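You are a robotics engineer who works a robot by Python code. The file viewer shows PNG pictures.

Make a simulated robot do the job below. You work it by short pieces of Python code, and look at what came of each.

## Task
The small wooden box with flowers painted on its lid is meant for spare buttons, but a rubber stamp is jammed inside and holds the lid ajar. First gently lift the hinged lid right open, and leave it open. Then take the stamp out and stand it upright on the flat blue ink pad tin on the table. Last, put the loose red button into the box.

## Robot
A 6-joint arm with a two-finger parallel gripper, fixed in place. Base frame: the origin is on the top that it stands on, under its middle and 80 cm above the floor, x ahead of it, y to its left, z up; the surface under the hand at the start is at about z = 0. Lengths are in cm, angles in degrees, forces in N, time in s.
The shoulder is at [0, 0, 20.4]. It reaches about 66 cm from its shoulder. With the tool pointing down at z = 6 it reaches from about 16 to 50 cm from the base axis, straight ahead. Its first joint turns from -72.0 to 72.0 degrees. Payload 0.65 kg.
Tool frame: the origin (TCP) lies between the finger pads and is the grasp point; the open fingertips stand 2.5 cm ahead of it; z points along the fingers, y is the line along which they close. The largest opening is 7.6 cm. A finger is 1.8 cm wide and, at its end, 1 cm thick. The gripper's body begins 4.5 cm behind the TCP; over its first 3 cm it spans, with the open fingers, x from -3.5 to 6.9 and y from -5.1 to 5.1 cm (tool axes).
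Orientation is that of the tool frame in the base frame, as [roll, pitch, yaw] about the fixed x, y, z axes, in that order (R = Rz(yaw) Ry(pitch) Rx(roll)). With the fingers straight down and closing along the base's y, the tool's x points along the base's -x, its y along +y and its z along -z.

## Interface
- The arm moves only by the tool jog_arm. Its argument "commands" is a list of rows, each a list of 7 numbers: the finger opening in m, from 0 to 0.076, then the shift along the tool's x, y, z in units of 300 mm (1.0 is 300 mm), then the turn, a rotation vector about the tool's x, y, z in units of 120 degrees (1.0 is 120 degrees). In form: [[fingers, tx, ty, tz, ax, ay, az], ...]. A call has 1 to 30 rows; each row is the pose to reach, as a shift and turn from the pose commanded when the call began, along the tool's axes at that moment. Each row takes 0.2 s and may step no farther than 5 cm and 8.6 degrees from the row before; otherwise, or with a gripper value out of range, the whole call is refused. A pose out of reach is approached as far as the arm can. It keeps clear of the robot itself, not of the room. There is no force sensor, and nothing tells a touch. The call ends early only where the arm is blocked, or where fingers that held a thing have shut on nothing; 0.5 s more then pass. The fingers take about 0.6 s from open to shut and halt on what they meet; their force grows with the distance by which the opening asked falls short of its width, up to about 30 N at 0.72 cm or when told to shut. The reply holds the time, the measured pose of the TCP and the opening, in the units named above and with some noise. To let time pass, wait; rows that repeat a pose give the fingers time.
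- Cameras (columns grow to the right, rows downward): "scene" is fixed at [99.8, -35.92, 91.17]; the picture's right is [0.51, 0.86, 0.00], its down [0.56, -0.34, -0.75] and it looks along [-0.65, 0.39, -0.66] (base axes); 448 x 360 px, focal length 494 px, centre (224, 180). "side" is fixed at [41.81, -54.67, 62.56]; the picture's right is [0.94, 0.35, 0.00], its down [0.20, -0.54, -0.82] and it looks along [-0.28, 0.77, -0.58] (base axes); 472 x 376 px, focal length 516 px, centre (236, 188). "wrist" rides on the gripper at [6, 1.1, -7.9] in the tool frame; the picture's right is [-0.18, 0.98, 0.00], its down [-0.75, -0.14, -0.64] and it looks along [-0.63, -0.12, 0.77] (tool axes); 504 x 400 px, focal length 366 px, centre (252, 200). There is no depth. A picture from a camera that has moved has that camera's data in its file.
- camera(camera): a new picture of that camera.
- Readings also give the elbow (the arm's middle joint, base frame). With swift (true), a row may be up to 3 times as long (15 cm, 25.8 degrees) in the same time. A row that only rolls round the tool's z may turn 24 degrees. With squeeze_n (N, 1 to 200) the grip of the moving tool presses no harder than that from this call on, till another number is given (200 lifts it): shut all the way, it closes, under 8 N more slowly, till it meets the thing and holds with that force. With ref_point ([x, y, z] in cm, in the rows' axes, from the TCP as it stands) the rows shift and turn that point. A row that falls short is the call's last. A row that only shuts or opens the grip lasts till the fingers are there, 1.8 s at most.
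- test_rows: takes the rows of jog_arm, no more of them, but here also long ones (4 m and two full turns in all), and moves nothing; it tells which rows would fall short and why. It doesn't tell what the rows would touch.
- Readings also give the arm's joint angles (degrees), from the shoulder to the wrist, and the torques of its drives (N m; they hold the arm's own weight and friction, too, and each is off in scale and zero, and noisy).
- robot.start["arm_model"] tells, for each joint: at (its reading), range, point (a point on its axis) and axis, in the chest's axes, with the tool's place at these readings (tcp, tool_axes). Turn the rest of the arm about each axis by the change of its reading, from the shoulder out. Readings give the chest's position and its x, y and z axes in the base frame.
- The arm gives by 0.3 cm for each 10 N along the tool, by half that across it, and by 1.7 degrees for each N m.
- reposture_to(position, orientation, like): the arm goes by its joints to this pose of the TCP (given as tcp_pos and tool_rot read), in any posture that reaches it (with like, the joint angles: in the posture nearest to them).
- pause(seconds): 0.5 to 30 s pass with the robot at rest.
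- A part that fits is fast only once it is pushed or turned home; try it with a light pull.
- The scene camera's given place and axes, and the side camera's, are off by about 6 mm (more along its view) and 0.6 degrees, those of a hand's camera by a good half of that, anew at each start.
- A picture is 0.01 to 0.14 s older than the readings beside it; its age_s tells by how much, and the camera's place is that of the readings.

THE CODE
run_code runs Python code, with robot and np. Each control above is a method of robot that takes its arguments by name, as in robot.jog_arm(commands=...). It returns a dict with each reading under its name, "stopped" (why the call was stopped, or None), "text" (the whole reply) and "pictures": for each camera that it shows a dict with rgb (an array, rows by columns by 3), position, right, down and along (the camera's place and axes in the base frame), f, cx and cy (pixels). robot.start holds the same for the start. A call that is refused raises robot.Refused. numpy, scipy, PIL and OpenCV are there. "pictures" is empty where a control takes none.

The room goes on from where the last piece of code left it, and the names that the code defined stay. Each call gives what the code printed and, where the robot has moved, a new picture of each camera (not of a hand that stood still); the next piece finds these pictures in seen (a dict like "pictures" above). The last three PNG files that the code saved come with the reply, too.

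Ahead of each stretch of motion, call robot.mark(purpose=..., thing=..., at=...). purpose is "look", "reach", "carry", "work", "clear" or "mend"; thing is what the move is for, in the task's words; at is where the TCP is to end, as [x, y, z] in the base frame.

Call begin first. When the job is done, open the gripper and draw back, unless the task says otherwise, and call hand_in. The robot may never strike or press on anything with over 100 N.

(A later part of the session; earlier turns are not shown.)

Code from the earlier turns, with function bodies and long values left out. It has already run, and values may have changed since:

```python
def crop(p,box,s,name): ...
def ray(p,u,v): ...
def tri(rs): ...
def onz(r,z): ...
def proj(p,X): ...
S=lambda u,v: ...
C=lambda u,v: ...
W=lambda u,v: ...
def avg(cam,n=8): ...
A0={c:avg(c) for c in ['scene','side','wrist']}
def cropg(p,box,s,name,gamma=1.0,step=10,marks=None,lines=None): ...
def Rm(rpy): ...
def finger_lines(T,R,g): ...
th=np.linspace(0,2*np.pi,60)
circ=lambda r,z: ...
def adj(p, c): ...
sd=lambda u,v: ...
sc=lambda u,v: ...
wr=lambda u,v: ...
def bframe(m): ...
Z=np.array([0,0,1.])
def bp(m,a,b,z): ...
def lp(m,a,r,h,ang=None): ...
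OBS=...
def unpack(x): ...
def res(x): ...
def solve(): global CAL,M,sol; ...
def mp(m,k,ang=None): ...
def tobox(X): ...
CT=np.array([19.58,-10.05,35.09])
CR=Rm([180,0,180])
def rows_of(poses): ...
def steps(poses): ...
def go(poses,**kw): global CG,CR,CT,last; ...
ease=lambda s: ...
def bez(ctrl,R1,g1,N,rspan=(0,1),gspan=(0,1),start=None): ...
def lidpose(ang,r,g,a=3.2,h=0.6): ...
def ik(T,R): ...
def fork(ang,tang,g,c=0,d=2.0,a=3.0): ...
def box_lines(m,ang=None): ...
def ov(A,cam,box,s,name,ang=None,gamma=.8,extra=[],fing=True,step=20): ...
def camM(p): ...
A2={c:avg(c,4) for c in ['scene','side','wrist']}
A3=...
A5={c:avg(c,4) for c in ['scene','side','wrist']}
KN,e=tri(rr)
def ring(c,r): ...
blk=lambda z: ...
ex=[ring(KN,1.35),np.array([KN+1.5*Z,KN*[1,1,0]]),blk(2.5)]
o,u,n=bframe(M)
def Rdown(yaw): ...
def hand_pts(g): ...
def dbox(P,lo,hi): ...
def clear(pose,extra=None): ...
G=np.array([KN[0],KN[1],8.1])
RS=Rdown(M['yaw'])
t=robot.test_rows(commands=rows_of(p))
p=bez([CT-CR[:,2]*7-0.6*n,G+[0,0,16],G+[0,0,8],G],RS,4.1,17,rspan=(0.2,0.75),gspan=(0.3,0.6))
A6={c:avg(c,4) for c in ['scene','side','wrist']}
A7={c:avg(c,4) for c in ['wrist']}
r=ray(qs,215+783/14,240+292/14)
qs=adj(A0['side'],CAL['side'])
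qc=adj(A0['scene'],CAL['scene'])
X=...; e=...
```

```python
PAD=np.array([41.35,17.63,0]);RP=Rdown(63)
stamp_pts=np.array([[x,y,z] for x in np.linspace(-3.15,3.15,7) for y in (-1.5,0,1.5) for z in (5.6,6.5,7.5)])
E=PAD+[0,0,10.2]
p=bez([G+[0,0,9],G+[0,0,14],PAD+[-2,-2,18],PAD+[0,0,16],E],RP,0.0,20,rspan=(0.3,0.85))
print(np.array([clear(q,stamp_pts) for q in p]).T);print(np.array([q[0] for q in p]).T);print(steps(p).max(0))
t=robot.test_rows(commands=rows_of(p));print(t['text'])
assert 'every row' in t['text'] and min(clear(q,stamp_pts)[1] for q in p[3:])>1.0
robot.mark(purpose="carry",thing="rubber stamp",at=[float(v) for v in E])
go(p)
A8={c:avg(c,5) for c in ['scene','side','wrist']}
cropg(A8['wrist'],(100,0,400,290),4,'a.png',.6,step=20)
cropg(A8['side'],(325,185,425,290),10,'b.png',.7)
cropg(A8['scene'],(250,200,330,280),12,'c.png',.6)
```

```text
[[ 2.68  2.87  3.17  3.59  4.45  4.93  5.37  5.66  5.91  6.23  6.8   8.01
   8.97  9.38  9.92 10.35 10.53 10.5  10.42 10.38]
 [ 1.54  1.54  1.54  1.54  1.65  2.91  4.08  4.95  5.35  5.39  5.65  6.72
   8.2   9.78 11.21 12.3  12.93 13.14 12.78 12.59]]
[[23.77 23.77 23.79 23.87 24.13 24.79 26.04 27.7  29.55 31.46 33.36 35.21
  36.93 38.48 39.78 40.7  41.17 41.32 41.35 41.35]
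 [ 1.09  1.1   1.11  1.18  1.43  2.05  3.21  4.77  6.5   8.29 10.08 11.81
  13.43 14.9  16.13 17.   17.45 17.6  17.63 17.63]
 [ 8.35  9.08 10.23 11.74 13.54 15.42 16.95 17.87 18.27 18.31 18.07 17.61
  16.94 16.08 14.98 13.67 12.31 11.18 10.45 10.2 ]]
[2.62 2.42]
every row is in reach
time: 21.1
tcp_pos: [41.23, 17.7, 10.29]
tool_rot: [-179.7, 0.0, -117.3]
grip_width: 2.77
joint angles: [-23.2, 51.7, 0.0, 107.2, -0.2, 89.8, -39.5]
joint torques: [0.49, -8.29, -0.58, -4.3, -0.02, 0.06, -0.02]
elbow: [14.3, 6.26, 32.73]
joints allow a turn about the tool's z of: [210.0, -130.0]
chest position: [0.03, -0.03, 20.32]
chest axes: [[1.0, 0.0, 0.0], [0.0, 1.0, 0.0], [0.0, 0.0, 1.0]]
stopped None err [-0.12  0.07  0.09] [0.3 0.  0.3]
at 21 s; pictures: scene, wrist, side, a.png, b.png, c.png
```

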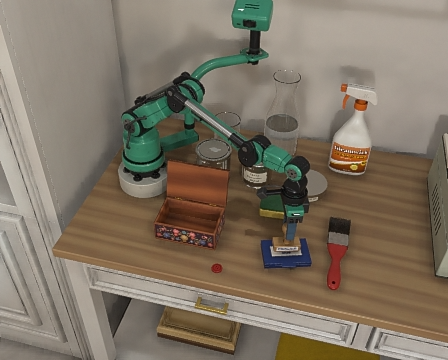

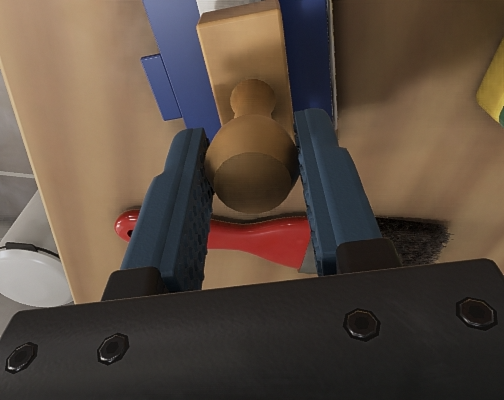

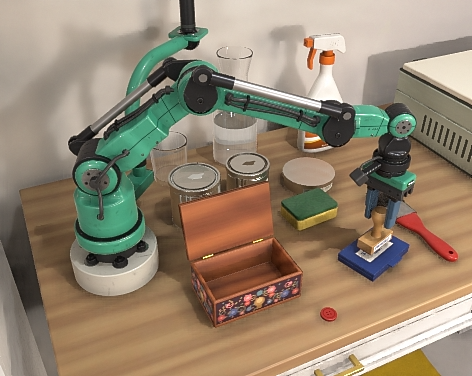

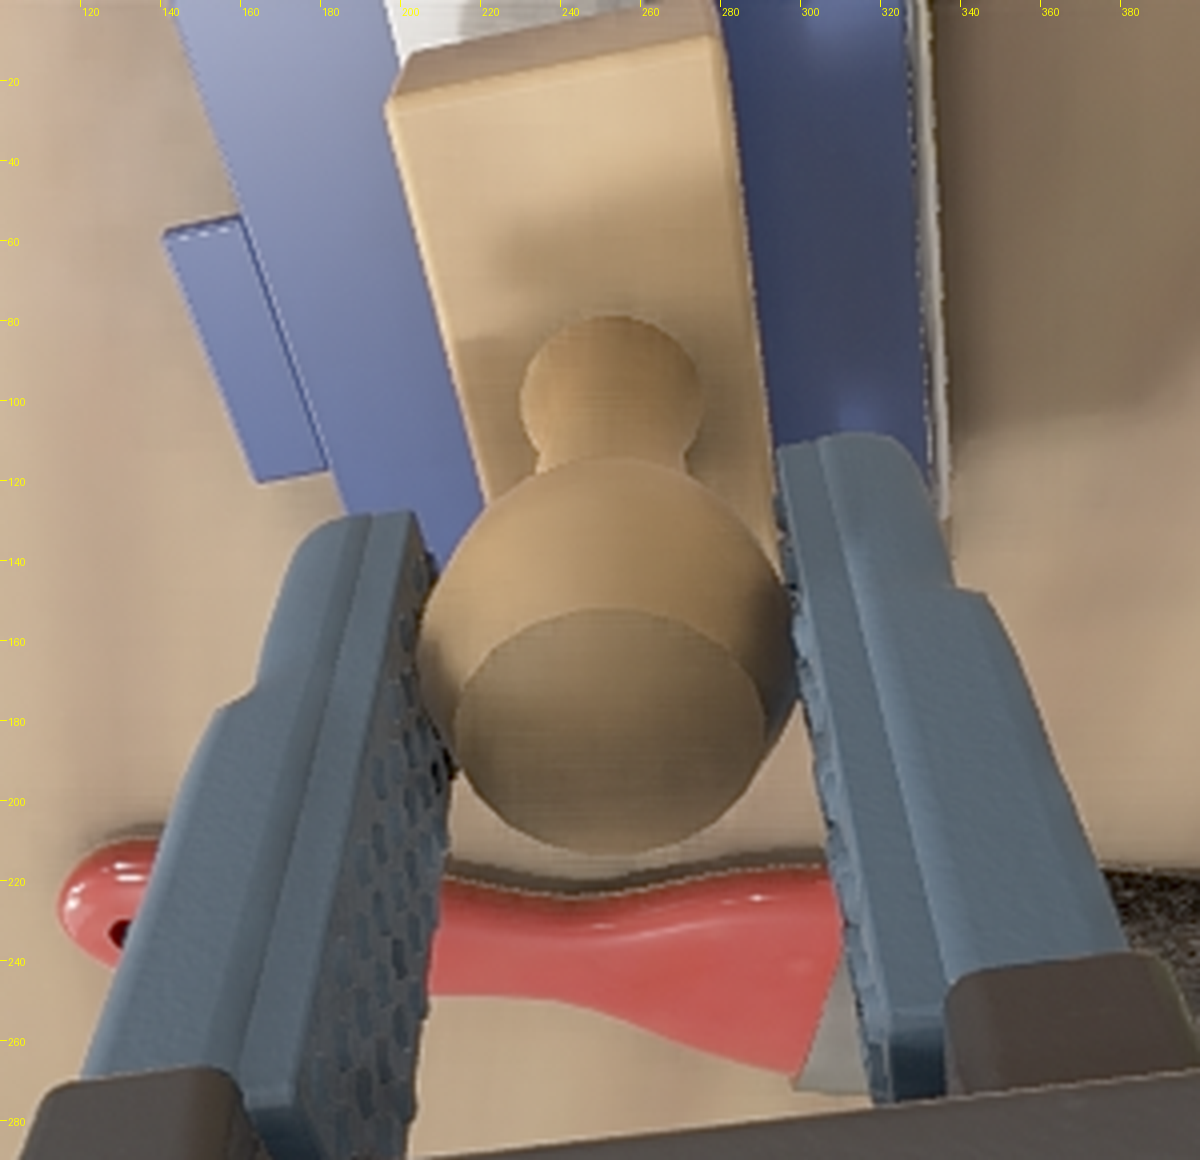

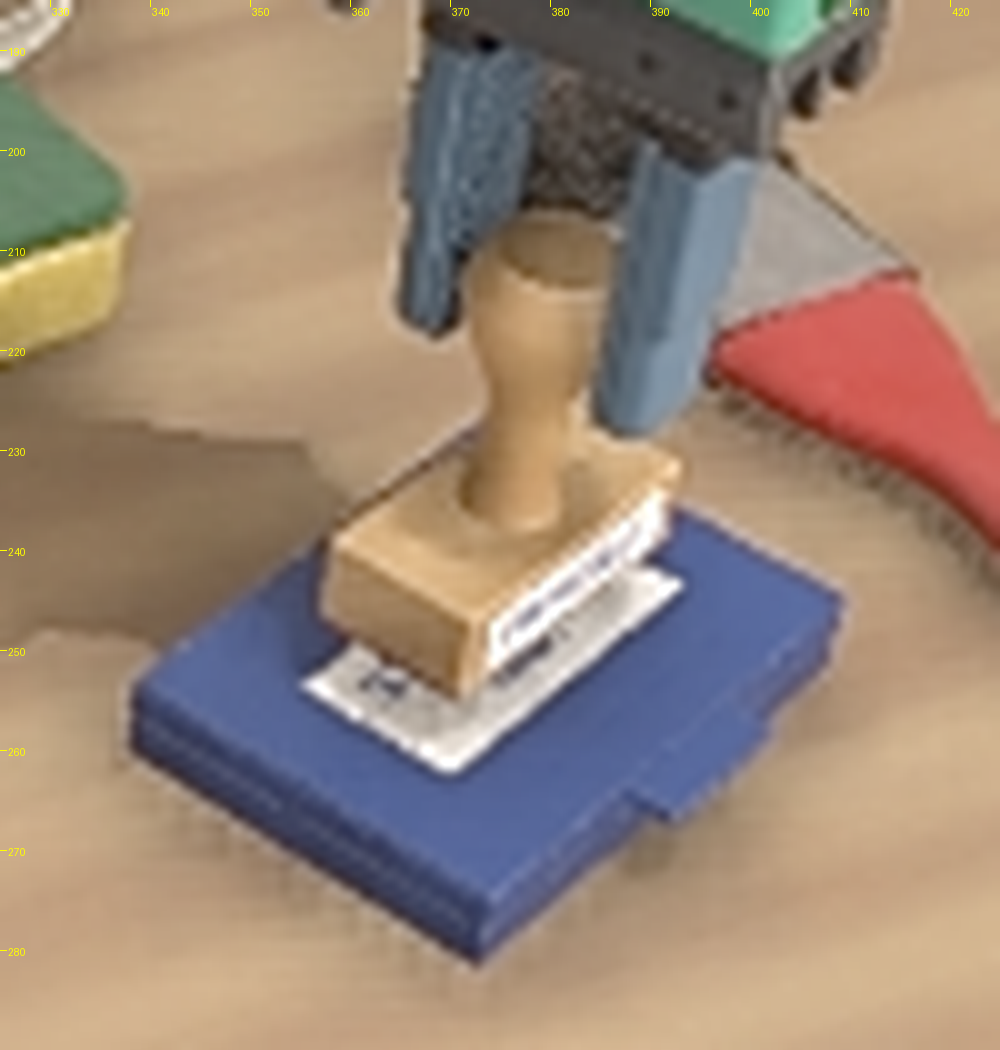

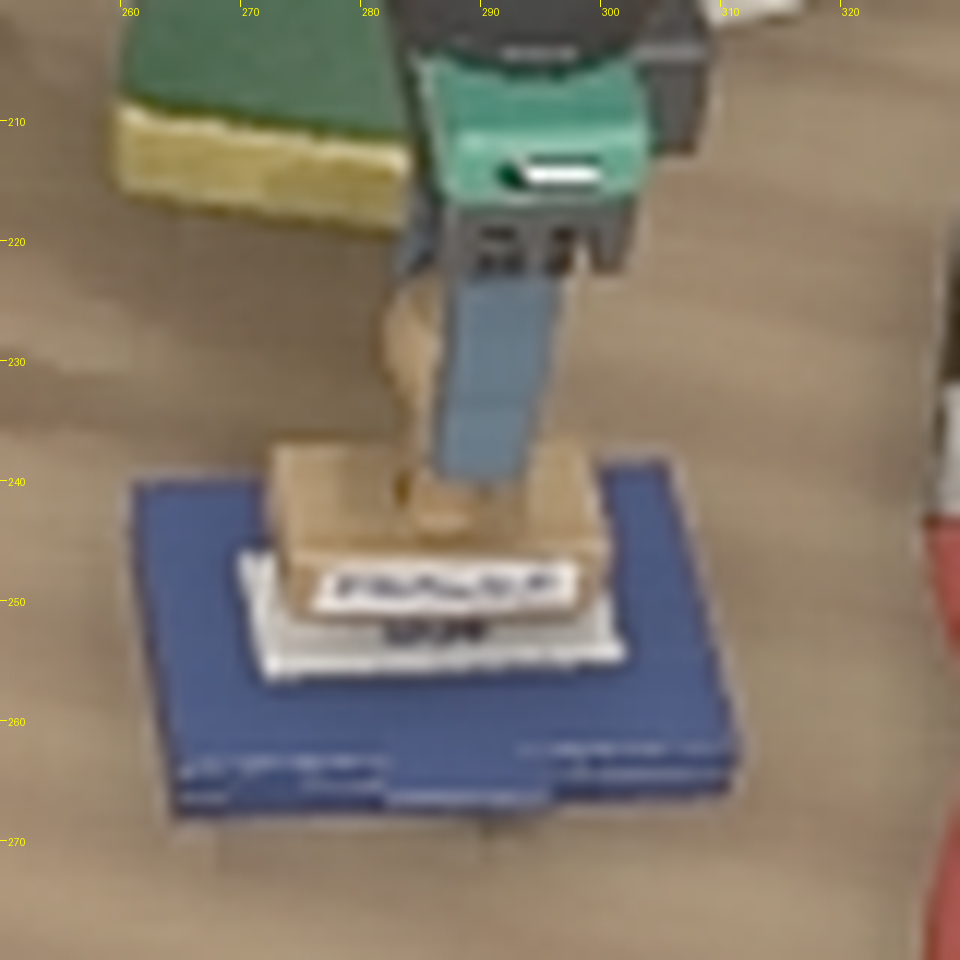

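```python
E=PAD+[0,0,8.88]
robot.mark(purpose="carry",thing="rubber stamp",at=[float(v) for v in E])
go(bez([E],RP,0.0,5))
A9={c:avg(c,5) for c in ['scene','side','wrist']}
cropg(A9['wrist'],(100,0,400,290),4,'a.png',.6,step=20)
cropg(A9['side'],(325,185,425,290),10,'b.png',.7)
# button
OBS.append(('wrist',A3['wrist'],'btn',np.array([20+215/5,785/5]),.8))
rr=[ray(adj(p_,CAL[c_]),*uv) for c_,p_,k,uv,s in OBS if isinstance(k,str) and k=='btn']
print(tri(rr),[onz(r,.35) for r in rr])
cropg(A2['wrist'],(30,205,110,275),12,'c.png',.8)
```

```text
time: 22.5
tcp_pos: [41.24, 17.77, 9.21]
tool_rot: [-179.7, 0.0, -117.3]
grip_width: 2.77
joint angles: [-23.3, 52.9, 0.0, 109.4, -0.1, 89.9, -39.4]
joint torques: [0.13, -7.38, -0.47, -2.44, -0.23, -0.1, 0.06]
elbow: [14.73, 6.15, 32.44]
joints allow a turn about the tool's z of: [210.0, -130.0]
chest position: [0.03, -0.03, 20.32]
chest axes: [[1.0, 0.0, 0.0001], [0.0, 1.0, 0.0], [-0.0001, 0.0, 1.0]]
stopped None err [-0.11  0.14  0.33] [0.3 0.  0.3]
(array([36.74,  1.48,  0.44]), [0.04, 0.02, 0.06, 0.09, 0.03, 0.11]) [array([36.76,  1.53,  0.35]), array([36.72,  1.53,  0.35]), array([36.73,  1.45,  0.35]), array([36.7 ,  1.55,  0.35]), array([36.81,  1.48,  0.35]), array([36.97,  1.47,  0.35])]
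at 22 s; pictures: scene, wrist, side, a.png, b.png, c.png
```

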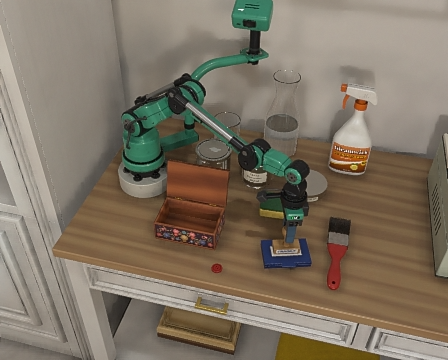

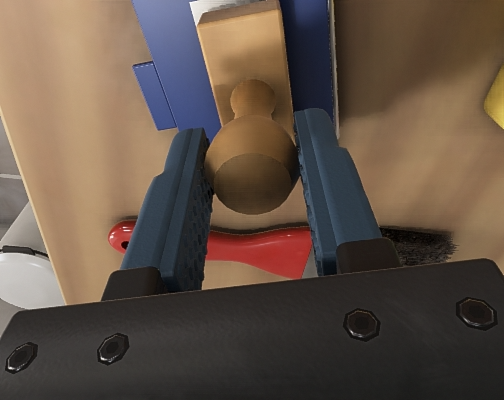

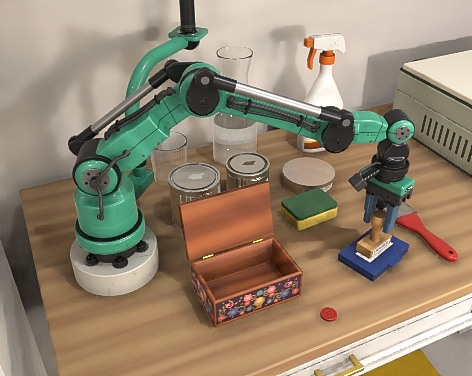

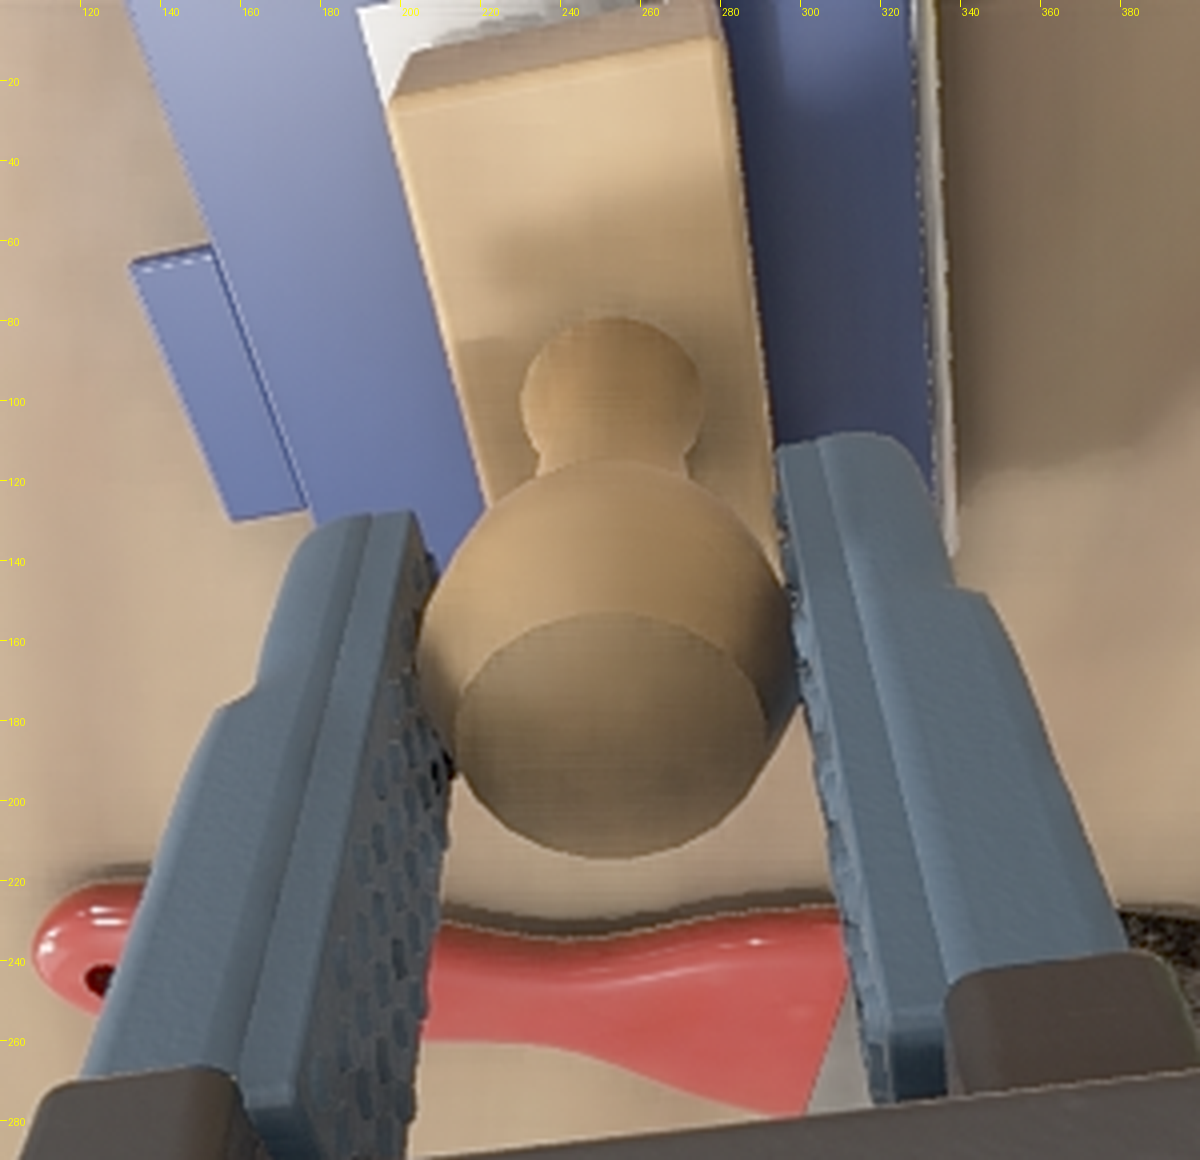

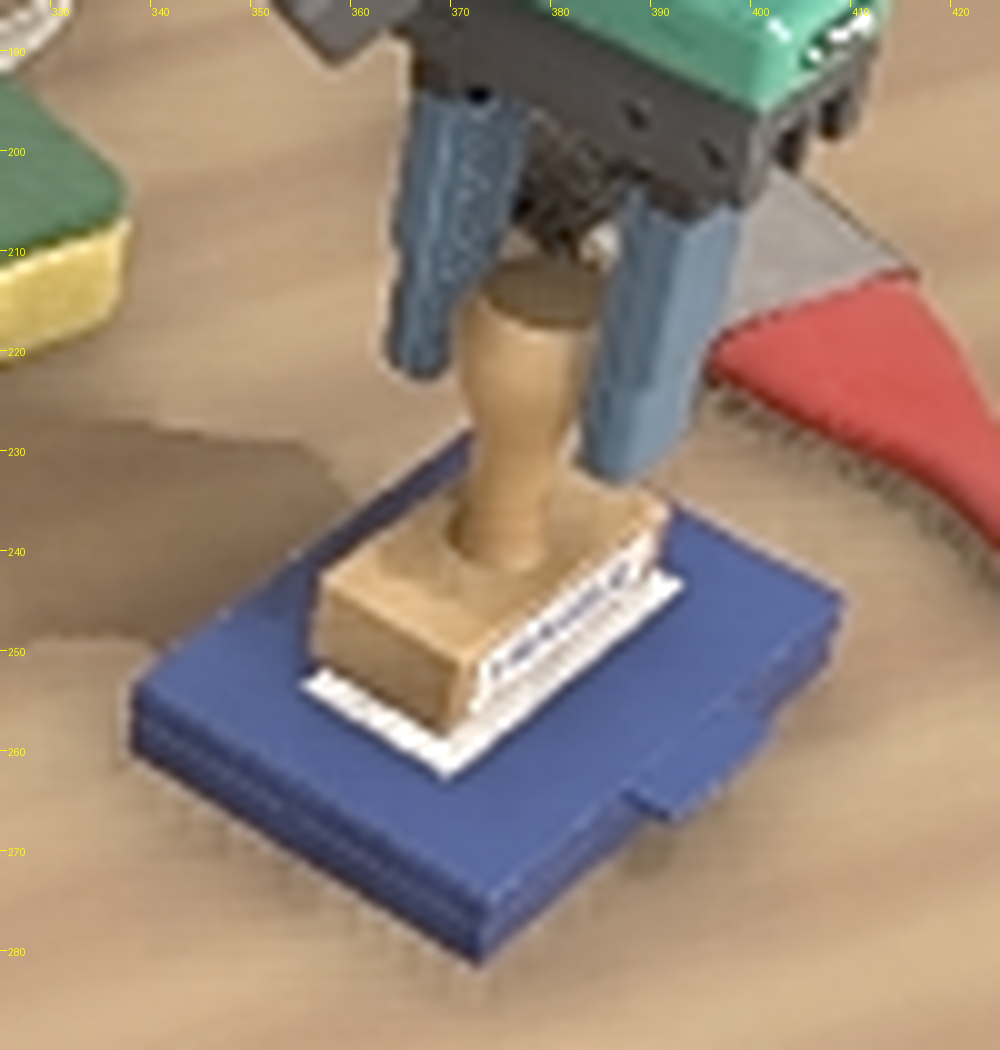

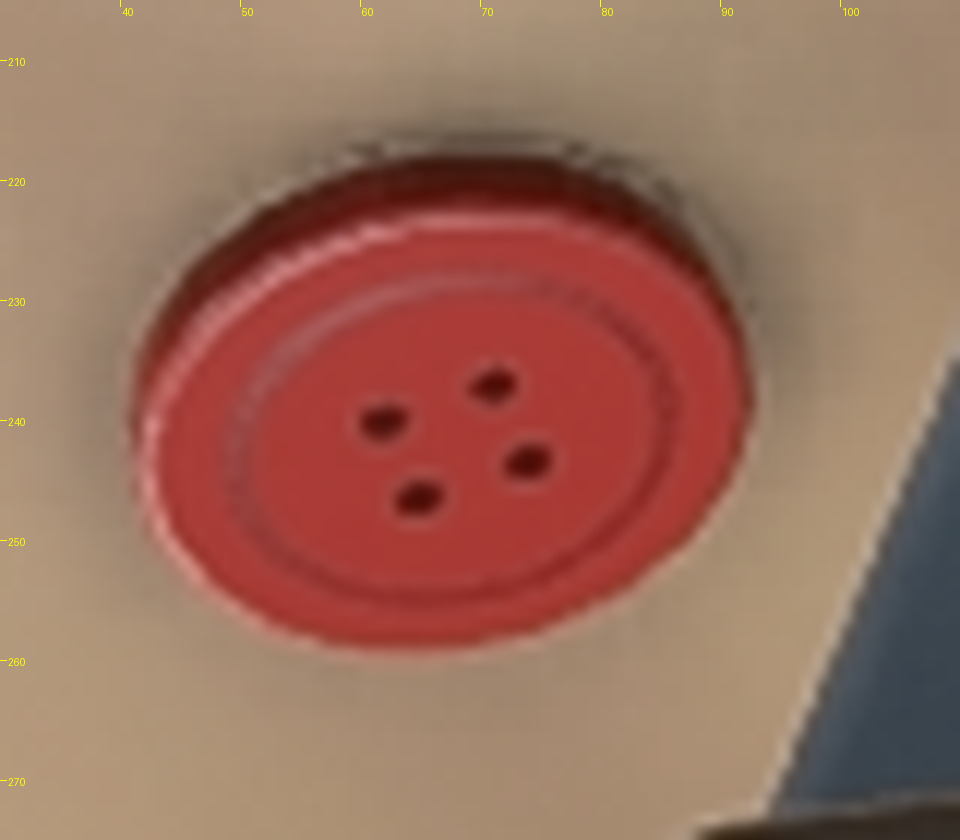

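```python
robot.mark(purpose="clear",thing="rubber stamp",at=[float(v) for v in CT+[0,0,.2]])
go([(CT+[0,0,.2],CR,4.3)]*1+[(CT+[0,0,.2],CR,4.3)])
assert last['grip_width']>4.0
BT=np.array([36.73,1.5,0])
E=BT+[0,0,4.2]
p=bez([CT+[0,0,7],CT+[-1,-3,9],BT+[0,0,14],BT+[0,0,9],E],RS,4.3,16,rspan=(0.3,0.85))
print(np.array([clear(q) for q in p]).T);print(np.array([q[0] for q in p]).T);print(steps(p).max(0))
t=robot.test_rows(commands=rows_of(p));print(t['text'])
assert 'every row' in t['text']
robot.mark(purpose="reach",thing="red button",at=[float(v) for v in E])
go(p)
A10={c:avg(c,5) for c in ['scene','side','wrist']}
exb=[ring(BT+[0,0,.4],1.25),ring(BT,1.25)]
ov(A10,'wrist',(100,0,400,290),4,'a.png',ang=105,extra=exb)
ov(A10,'side',(280,200,420,340),7,'b.png',ang=105,extra=exb)
```

```text
time: 23.1
tcp_pos: [41.23, 17.71, 9.16]
tool_rot: [-179.8, 0.0, -117.0]
grip_width: 4.26
joint angles: [-23.2, 53.2, 0.0, 109.4, -0.1, 89.9, -39.8]
joint torques: [0.34, -7.91, -0.46, -3.87, -0.11, -0.04, 0.02]
elbow: [14.73, 6.07, 32.27]
joints allow a turn about the tool's z of: [210.0, -130.0]
chest position: [0.03, -0.03, 20.32]
chest axes: [[1.0, 0.0, 0.0], [0.0, 1.0, 0.0], [0.0, 0.0, 1.0]]
stopped None err [-0.12  0.08  0.08] [ 0.2 -0.  -0. ]
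[[10.26 10.37 10.5  10.59 10.67 10.68 10.75 10.84 10.97 11.14 11.21 11.08
  10.81 10.51 10.3  10.22]
 [12.   12.6  13.5  14.49 14.35 13.03 11.29  9.35  7.29  5.23  3.44  2.4
   2.08  1.92  1.92  1.92]]
[[41.35 41.34 41.28 41.09 40.67 40.05 39.38 38.71 38.09 37.55 37.14 36.88
  36.76 36.73 36.73 36.73]
 [17.63 17.59 17.41 16.8  15.37 13.26 10.92  8.58  6.38  4.45  2.97  2.04
   1.63  1.51  1.5   1.5 ]
 [ 9.38 10.24 11.56 13.17 14.54 15.13 15.   14.34 13.27 11.86 10.17  8.37
   6.69  5.36  4.5   4.2 ]]
[2.52 3.  ]
every row is in reach
time: 26.6
tcp_pos: [36.7, 1.39, 4.11]
tool_rot: [-179.8, 0.1, -134.8]
grip_width: 4.26
joint angles: [-2.3, 41.1, 0.0, 137.3, -0.1, 89.8, -43.0]
joint torques: [0.23, -6.81, -0.54, -3.12, -0.03, 0.05, -0.01]
elbow: [13.24, -0.05, 35.57]
joints allow a turn about the tool's z of: [210.0, -130.0]
chest position: [0.03, -0.03, 20.32]
chest axes: [[1.0, 0.0, 0.0], [0.0, 1.0, 0.0], [0.0, 0.0, 1.0]]
stopped None err [-0.03 -0.11 -0.09] [ 0.2  -0.1   0.02]
at 27 s; pictures: scene, wrist, side, a.png, b.png
```

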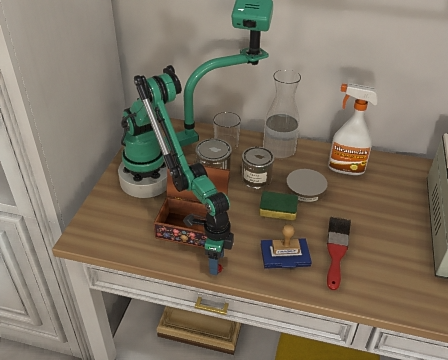

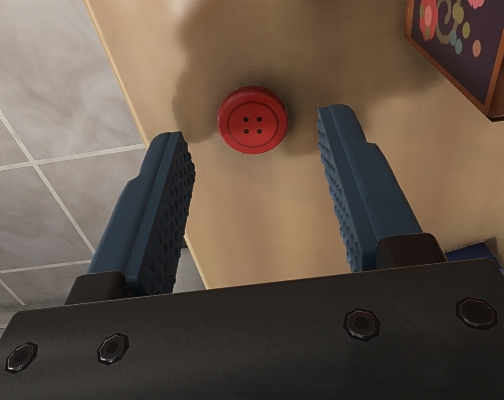

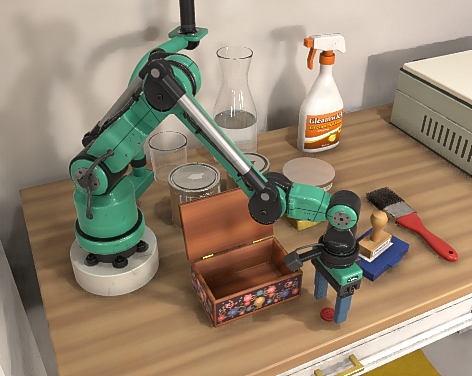

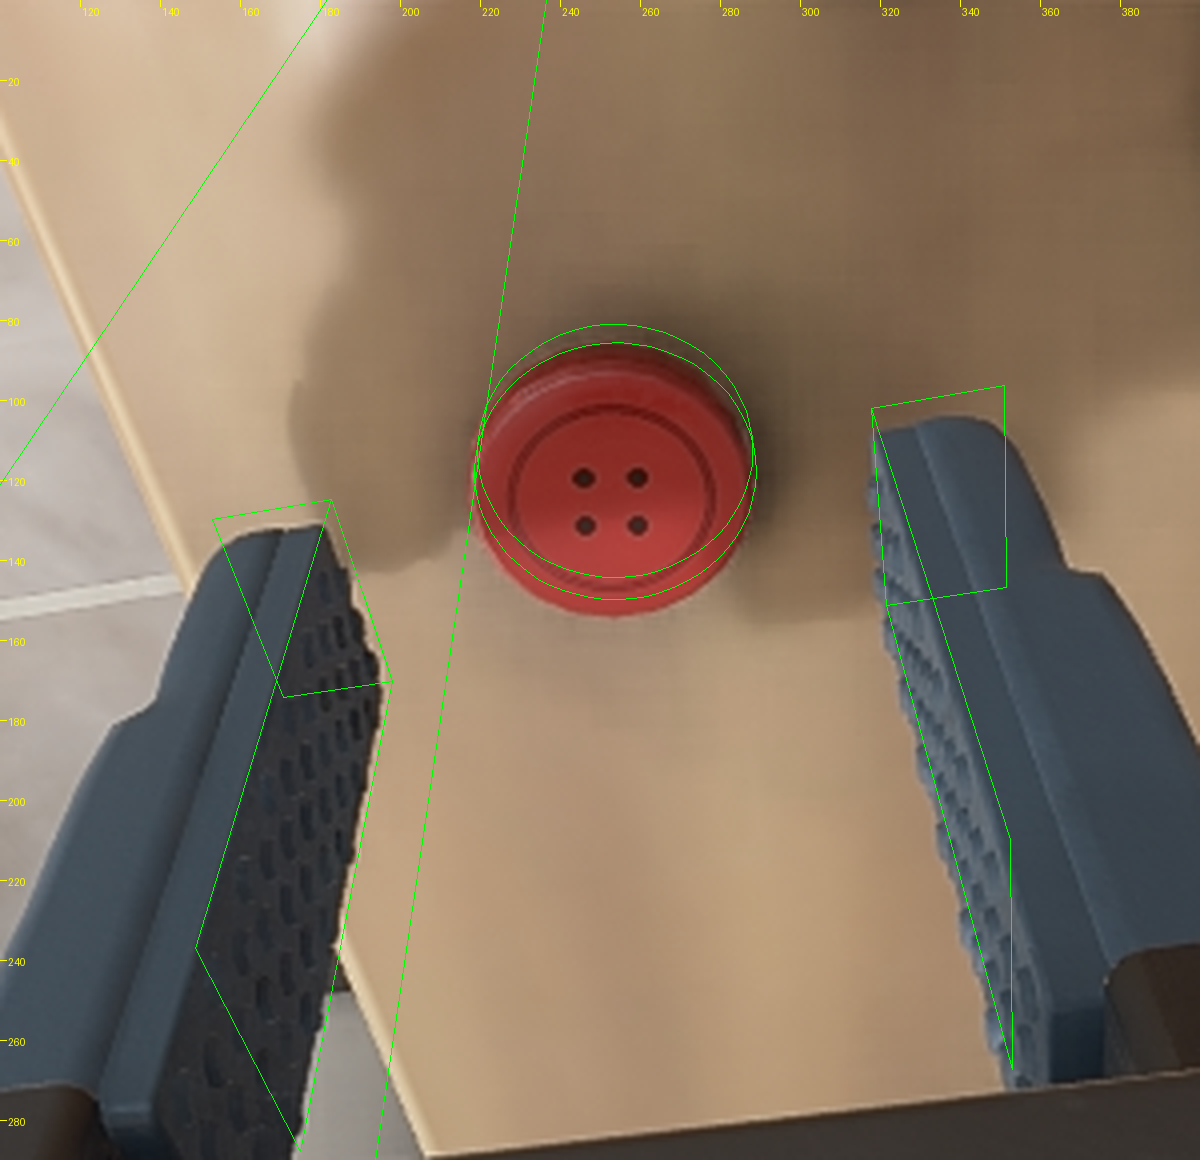

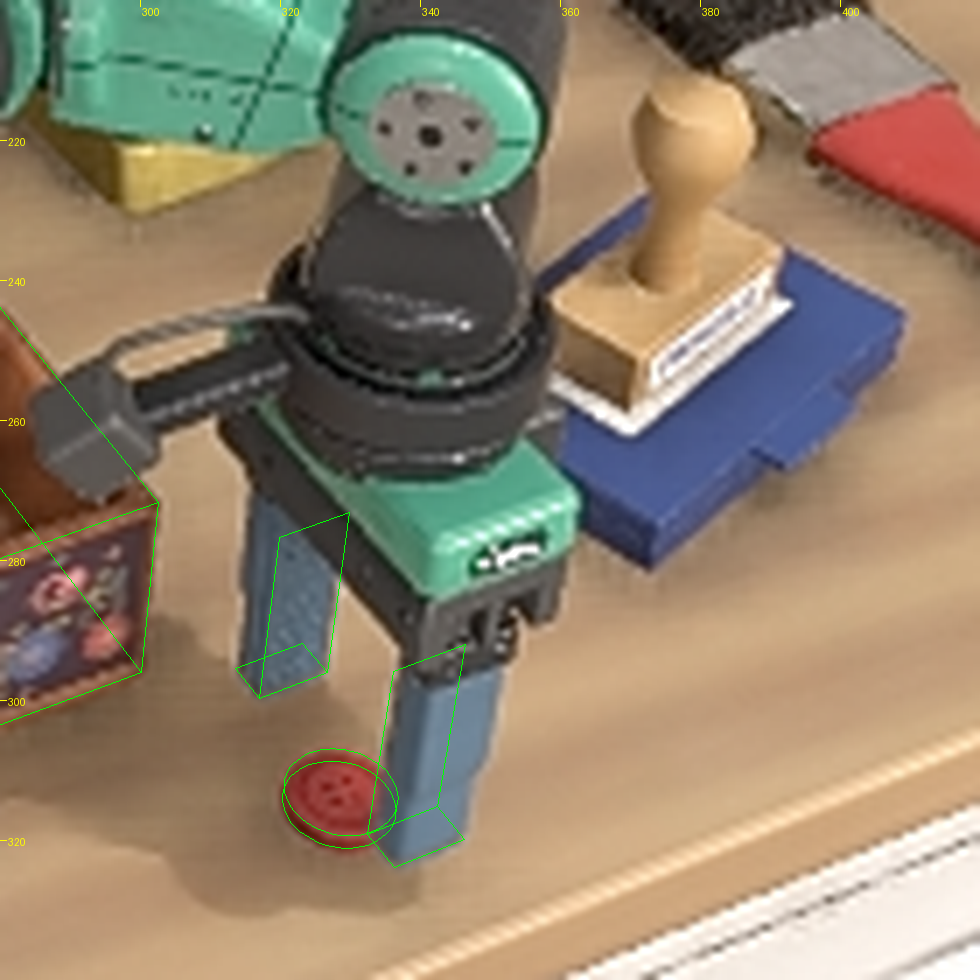

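```python
E=BT+0.15*u+[0,0,2.58]
robot.mark(purpose="reach",thing="red button",at=[float(v) for v in E])
go(bez([E],RS,3.4,5,gspan=(0,.6)))
A11={c:avg(c,5) for c in ['side','wrist']}
cropg(A11['wrist'],(150,60,360,220),5,'a.png',.6,step=20)
cropg(A11['side'],(300,285,360,340),14,'b.png',.7)
```

```text
time: 27.8
tcp_pos: [36.79, 1.64, 2.61]
tool_rot: [-179.8, 0.1, -134.8]
grip_width: 3.38
joint angles: [-2.6, 44.5, 0.0, 140.4, -0.1, 89.8, -42.6]
joint torques: [0.37, -6.37, -0.52, -3.27, -0.04, 0.03, -0.01]
elbow: [13.83, 0.5, 34.69]
joints allow a turn about the tool's z of: [210.0, -130.0]
chest position: [0.03, -0.03, 20.32]
chest axes: [[1.0, 0.0, 0.0], [0.0, 1.0, 0.0], [0.0, 0.0, 1.0]]
stopped None err [-0.05  0.03  0.03] [ 0.2  -0.1   0.02]
at 28 s; pictures: scene, wrist, side, a.png, b.png
```

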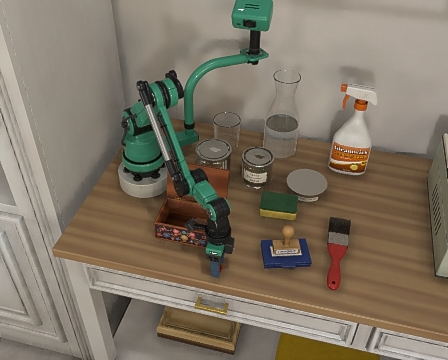

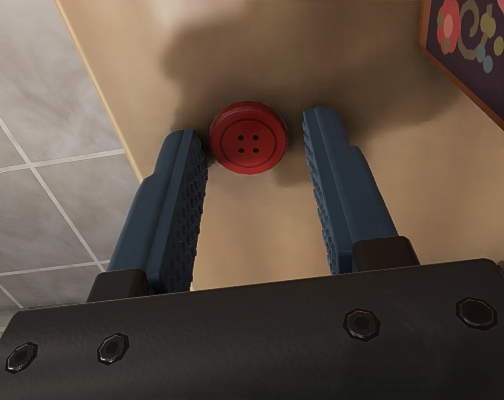

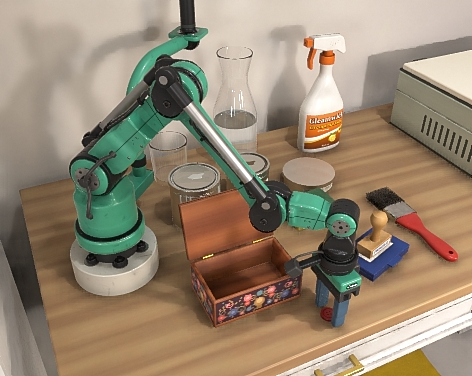

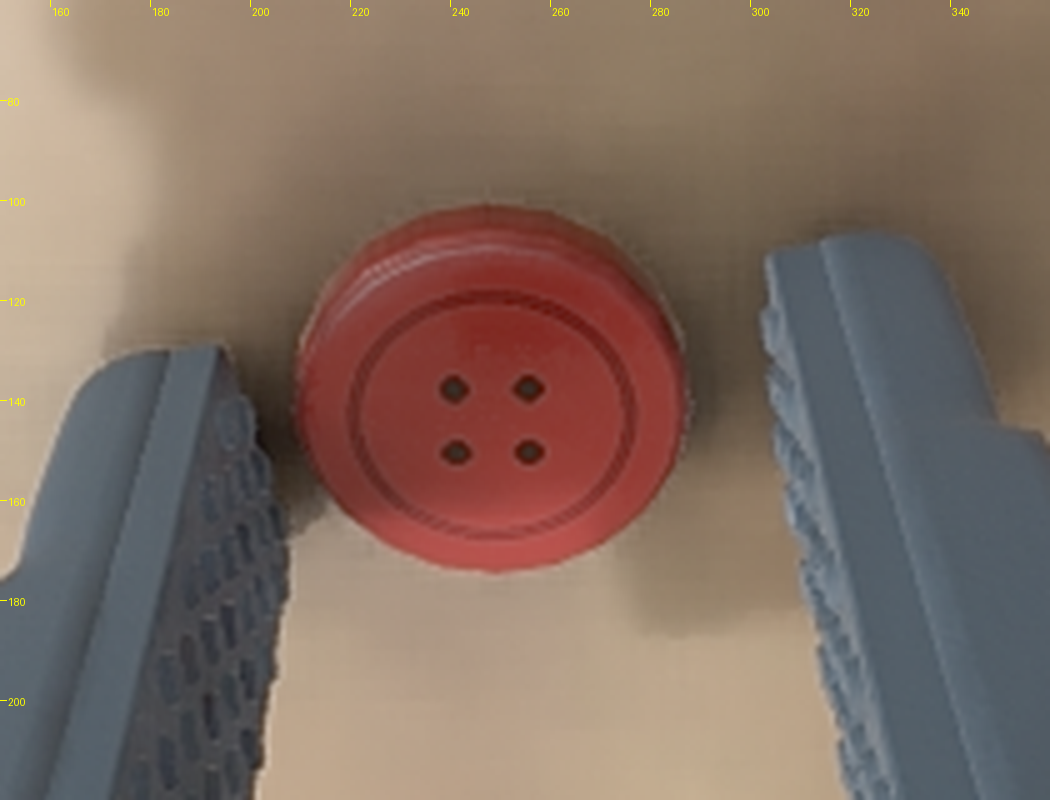

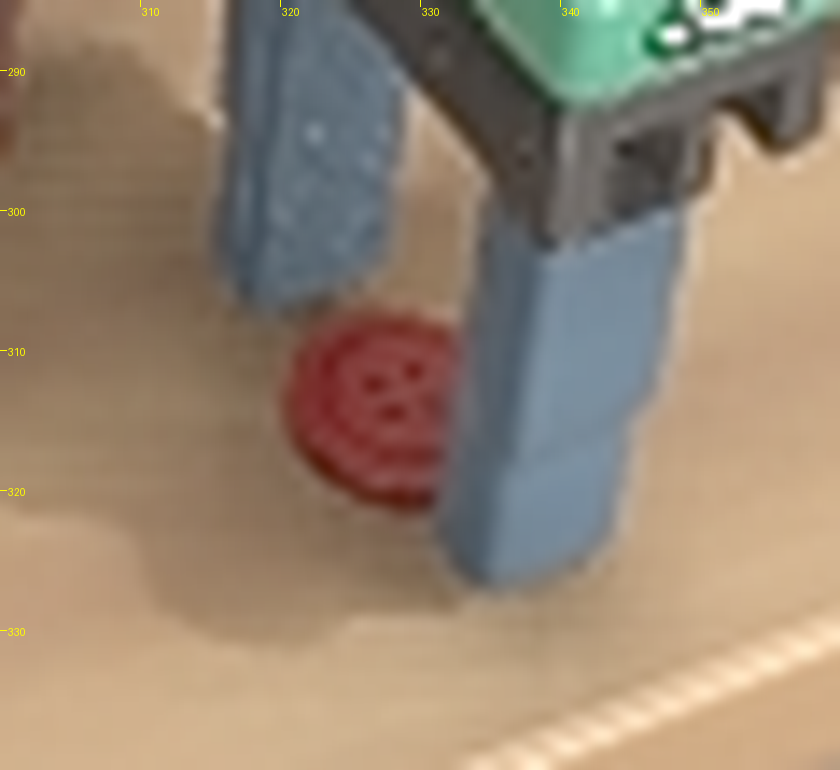

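```python
robot.mark(purpose="reach",thing="red button",at=[float(v) for v in CT])
go([(CT,CR,0.0)],squeeze_n=10)
A12={c:avg(c,5) for c in ['wrist']}
cropg(A12['wrist'],(150,60,360,220),5,'a.png',.6,step=20)
DP=bp(M,1.5,5.5,3.25)
btn_pts=np.array([[1.25*np.cos(a),1.25*np.sin(a),2.65] for a in th])
p=bez([CT+[0,0,8],CT+[-1,0,12],DP+[0,0,12],DP+[0,0,9],DP],RS,0.0,18)
print(np.array([clear((q[0],q[1],3.4),btn_pts) for q in p]).T);print(np.array([tobox(q[0]) for q in p]).T);print(steps(p).max(0))
print(ik(DP,RS))
t=robot.test_rows(commands=rows_of(p));print(t['text'])
```

```text
time: 29.2
tcp_pos: [36.81, 1.64, 2.6]
tool_rot: [-179.7, 0.1, -134.8]
grip_width: 2.49
joint angles: [-2.6, 44.6, 0.0, 140.4, -0.1, 89.8, -42.7]
joint torques: [0.2, -6.86, -0.63, -3.09, -0.03, 0.04, 0.01]
elbow: [13.87, 0.53, 34.58]
joints allow a turn about the tool's z of: [210.0, -130.0]
chest position: [0.03, -0.03, 20.32]
chest axes: [[1.0, 0.0, 0.0], [0.0, 1.0, 0.0], [0.0, 0.0, 1.0]]
stopped None err [-0.03  0.03  0.02] [ 0.3  -0.1   0.02]
[[ 9.88 10.03 10.29 10.57 10.79 10.77 10.32  9.35  7.97  6.36  4.63  3.33
   2.49  1.92  1.52  1.23  1.05  0.99]
 [ 1.91  2.38  2.34  2.23  2.4   2.36  3.32  4.43  4.98  4.86  3.92  2.29
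   0.7   0.68  0.22  0.23  0.23  0.23]]
[[ 9.58  9.57  9.55  9.47  9.27  8.83  8.03  6.86  5.45  3.99  2.73  1.98
   1.66  1.54  1.51  1.5   1.5   1.5 ]
 [14.8  14.79 14.77 14.68 14.46 13.96 13.05 11.7  10.08  8.39  6.93  6.06
   5.68  5.55  5.51  5.5   5.5   5.5 ]
 [ 2.82  3.51  4.59  6.    7.66  9.46 11.14 12.41 13.05 12.93 11.92 10.2
   8.36  6.67  5.26  4.18  3.49  3.25]]
[2.24 0.  ]
[ -5.63  23.47 160.43   0.    90.   -39.59]
every row is in reach
at 29 s; pictures: scene, wrist, side, a.png
```

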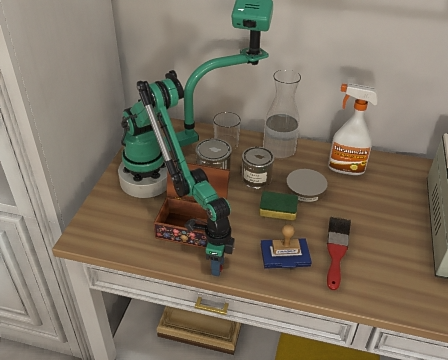

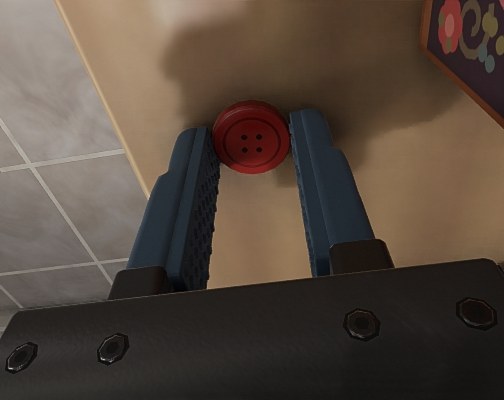

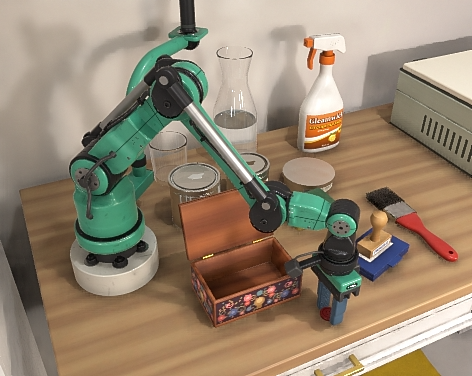

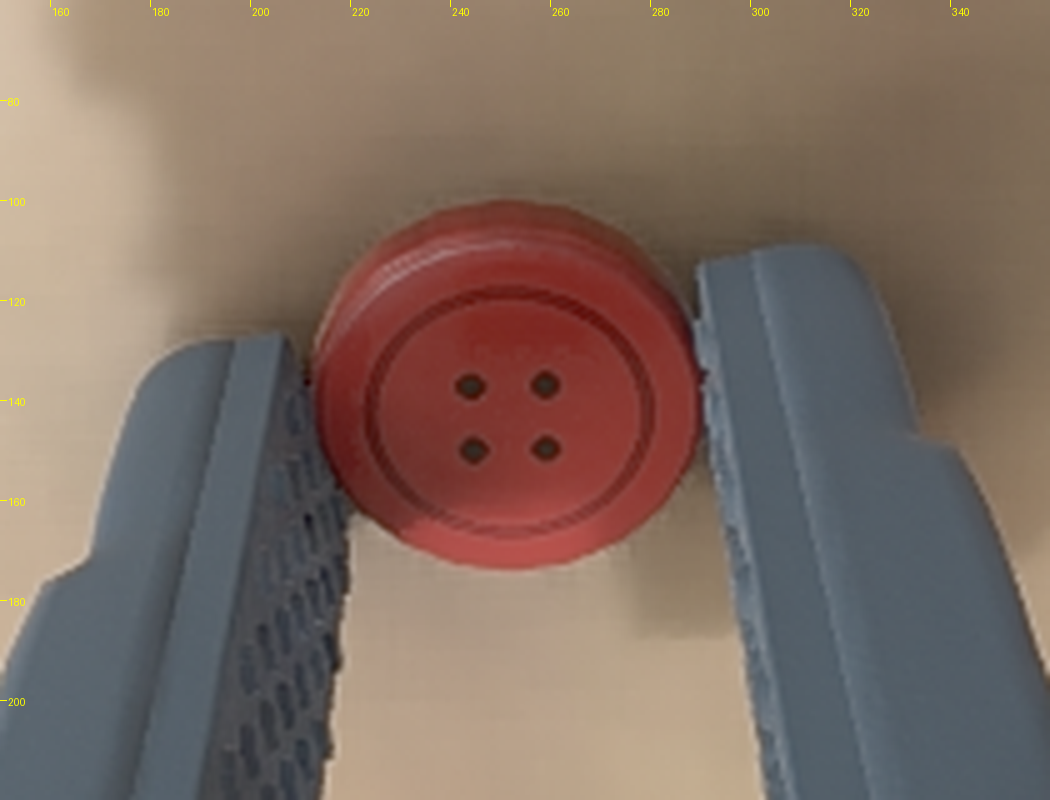

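```python
w=CT+16.6*Z;er=w*[1,1,0];er/=np.linalg.norm(er);ey=np.cross(Z,er);J=w-10*er
qs=adj(A11['side'],CAL['side'])
L=[J+s*ey+r*(np.outer(np.cos(th),er)+np.outer(np.sin(th),Z)) for s in (-2.5,) for r in (2.3,4.8)]
cropg(qs,(200,150,380,280),6,'a.png',.7,lines=[proj(qs,l) for l in L])
```

```text
at 29 s; pictures: a.png
```

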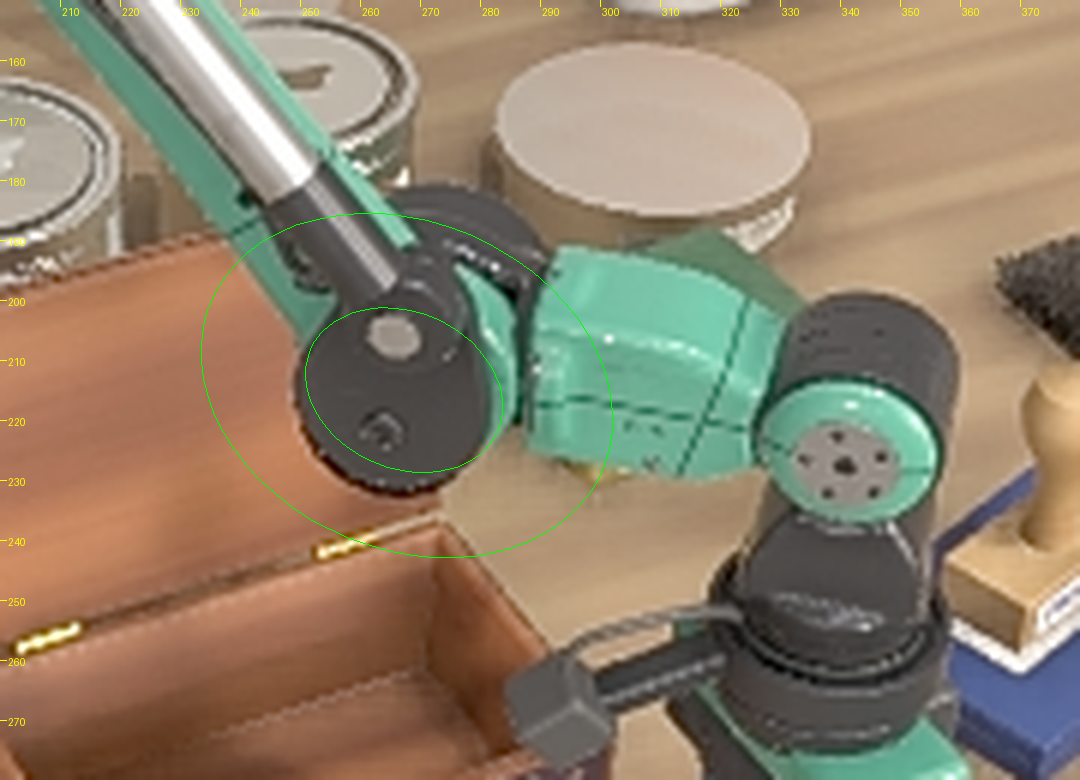

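```python
DP=bp(M,2.0,5.15,3.22)
p=bez([CT+[0,0,8],CT+[-1,0,11],DP+[0,0,12],DP+[0,0,10],DP],RS,0.0,19)
print(np.array([clear((q[0],q[1],2.6),btn_pts) for q in p]).T)
t=robot.test_rows(commands=rows_of(p));print(t['text'])
assert 'every row' in t['text']
robot.mark(purpose="carry",thing="red button",at=[float(v) for v in DP])
go(p)
A13={c:avg(c,4) for c in ['side','wrist']}
cropg(A13['wrist'],(50,0,450,300),3,'a.png',.55,step=20)
ov(A13,'side',(150,130,350,340),5,'b.png',ang=105)
```

```text
[[ 9.88 10.01 10.24 10.51 10.72 10.73 10.37  9.55  8.32  6.87  5.23  3.63
   2.61  1.94  1.47  1.12  0.86  0.7   0.64]
 [ 1.88  2.5   2.71  2.62  2.7   2.51  2.92  3.86  4.58  4.93  4.56  3.46
   2.01  1.37  1.03  0.97  0.98  0.98  0.98]]
every row is in reach
time: 33.3
tcp_pos: [24.59, 2.93, 3.24]
tool_rot: [-179.7, 0.1, -134.8]
grip_width: 2.49
joint angles: [-7.1, 23.9, 0.0, 160.5, -0.2, 89.8, -38.1]
joint torques: [0.6, -4.67, -0.56, -2.29, -0.03, 0.05, -0.05]
elbow: [7.93, 1.05, 38.67]
joints allow a turn about the tool's z of: [210.0, -130.0]
chest position: [0.03, -0.03, 20.32]
chest axes: [[1.0, 0.0, 0.0], [0.0, 1.0, 0.0], [0.0, 0.0, 1.0]]
stopped None err [-0.06 -0.09  0.02] [ 0.3  -0.1   0.02]
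at 33 s; pictures: scene, wrist, side, a.png, b.png
```

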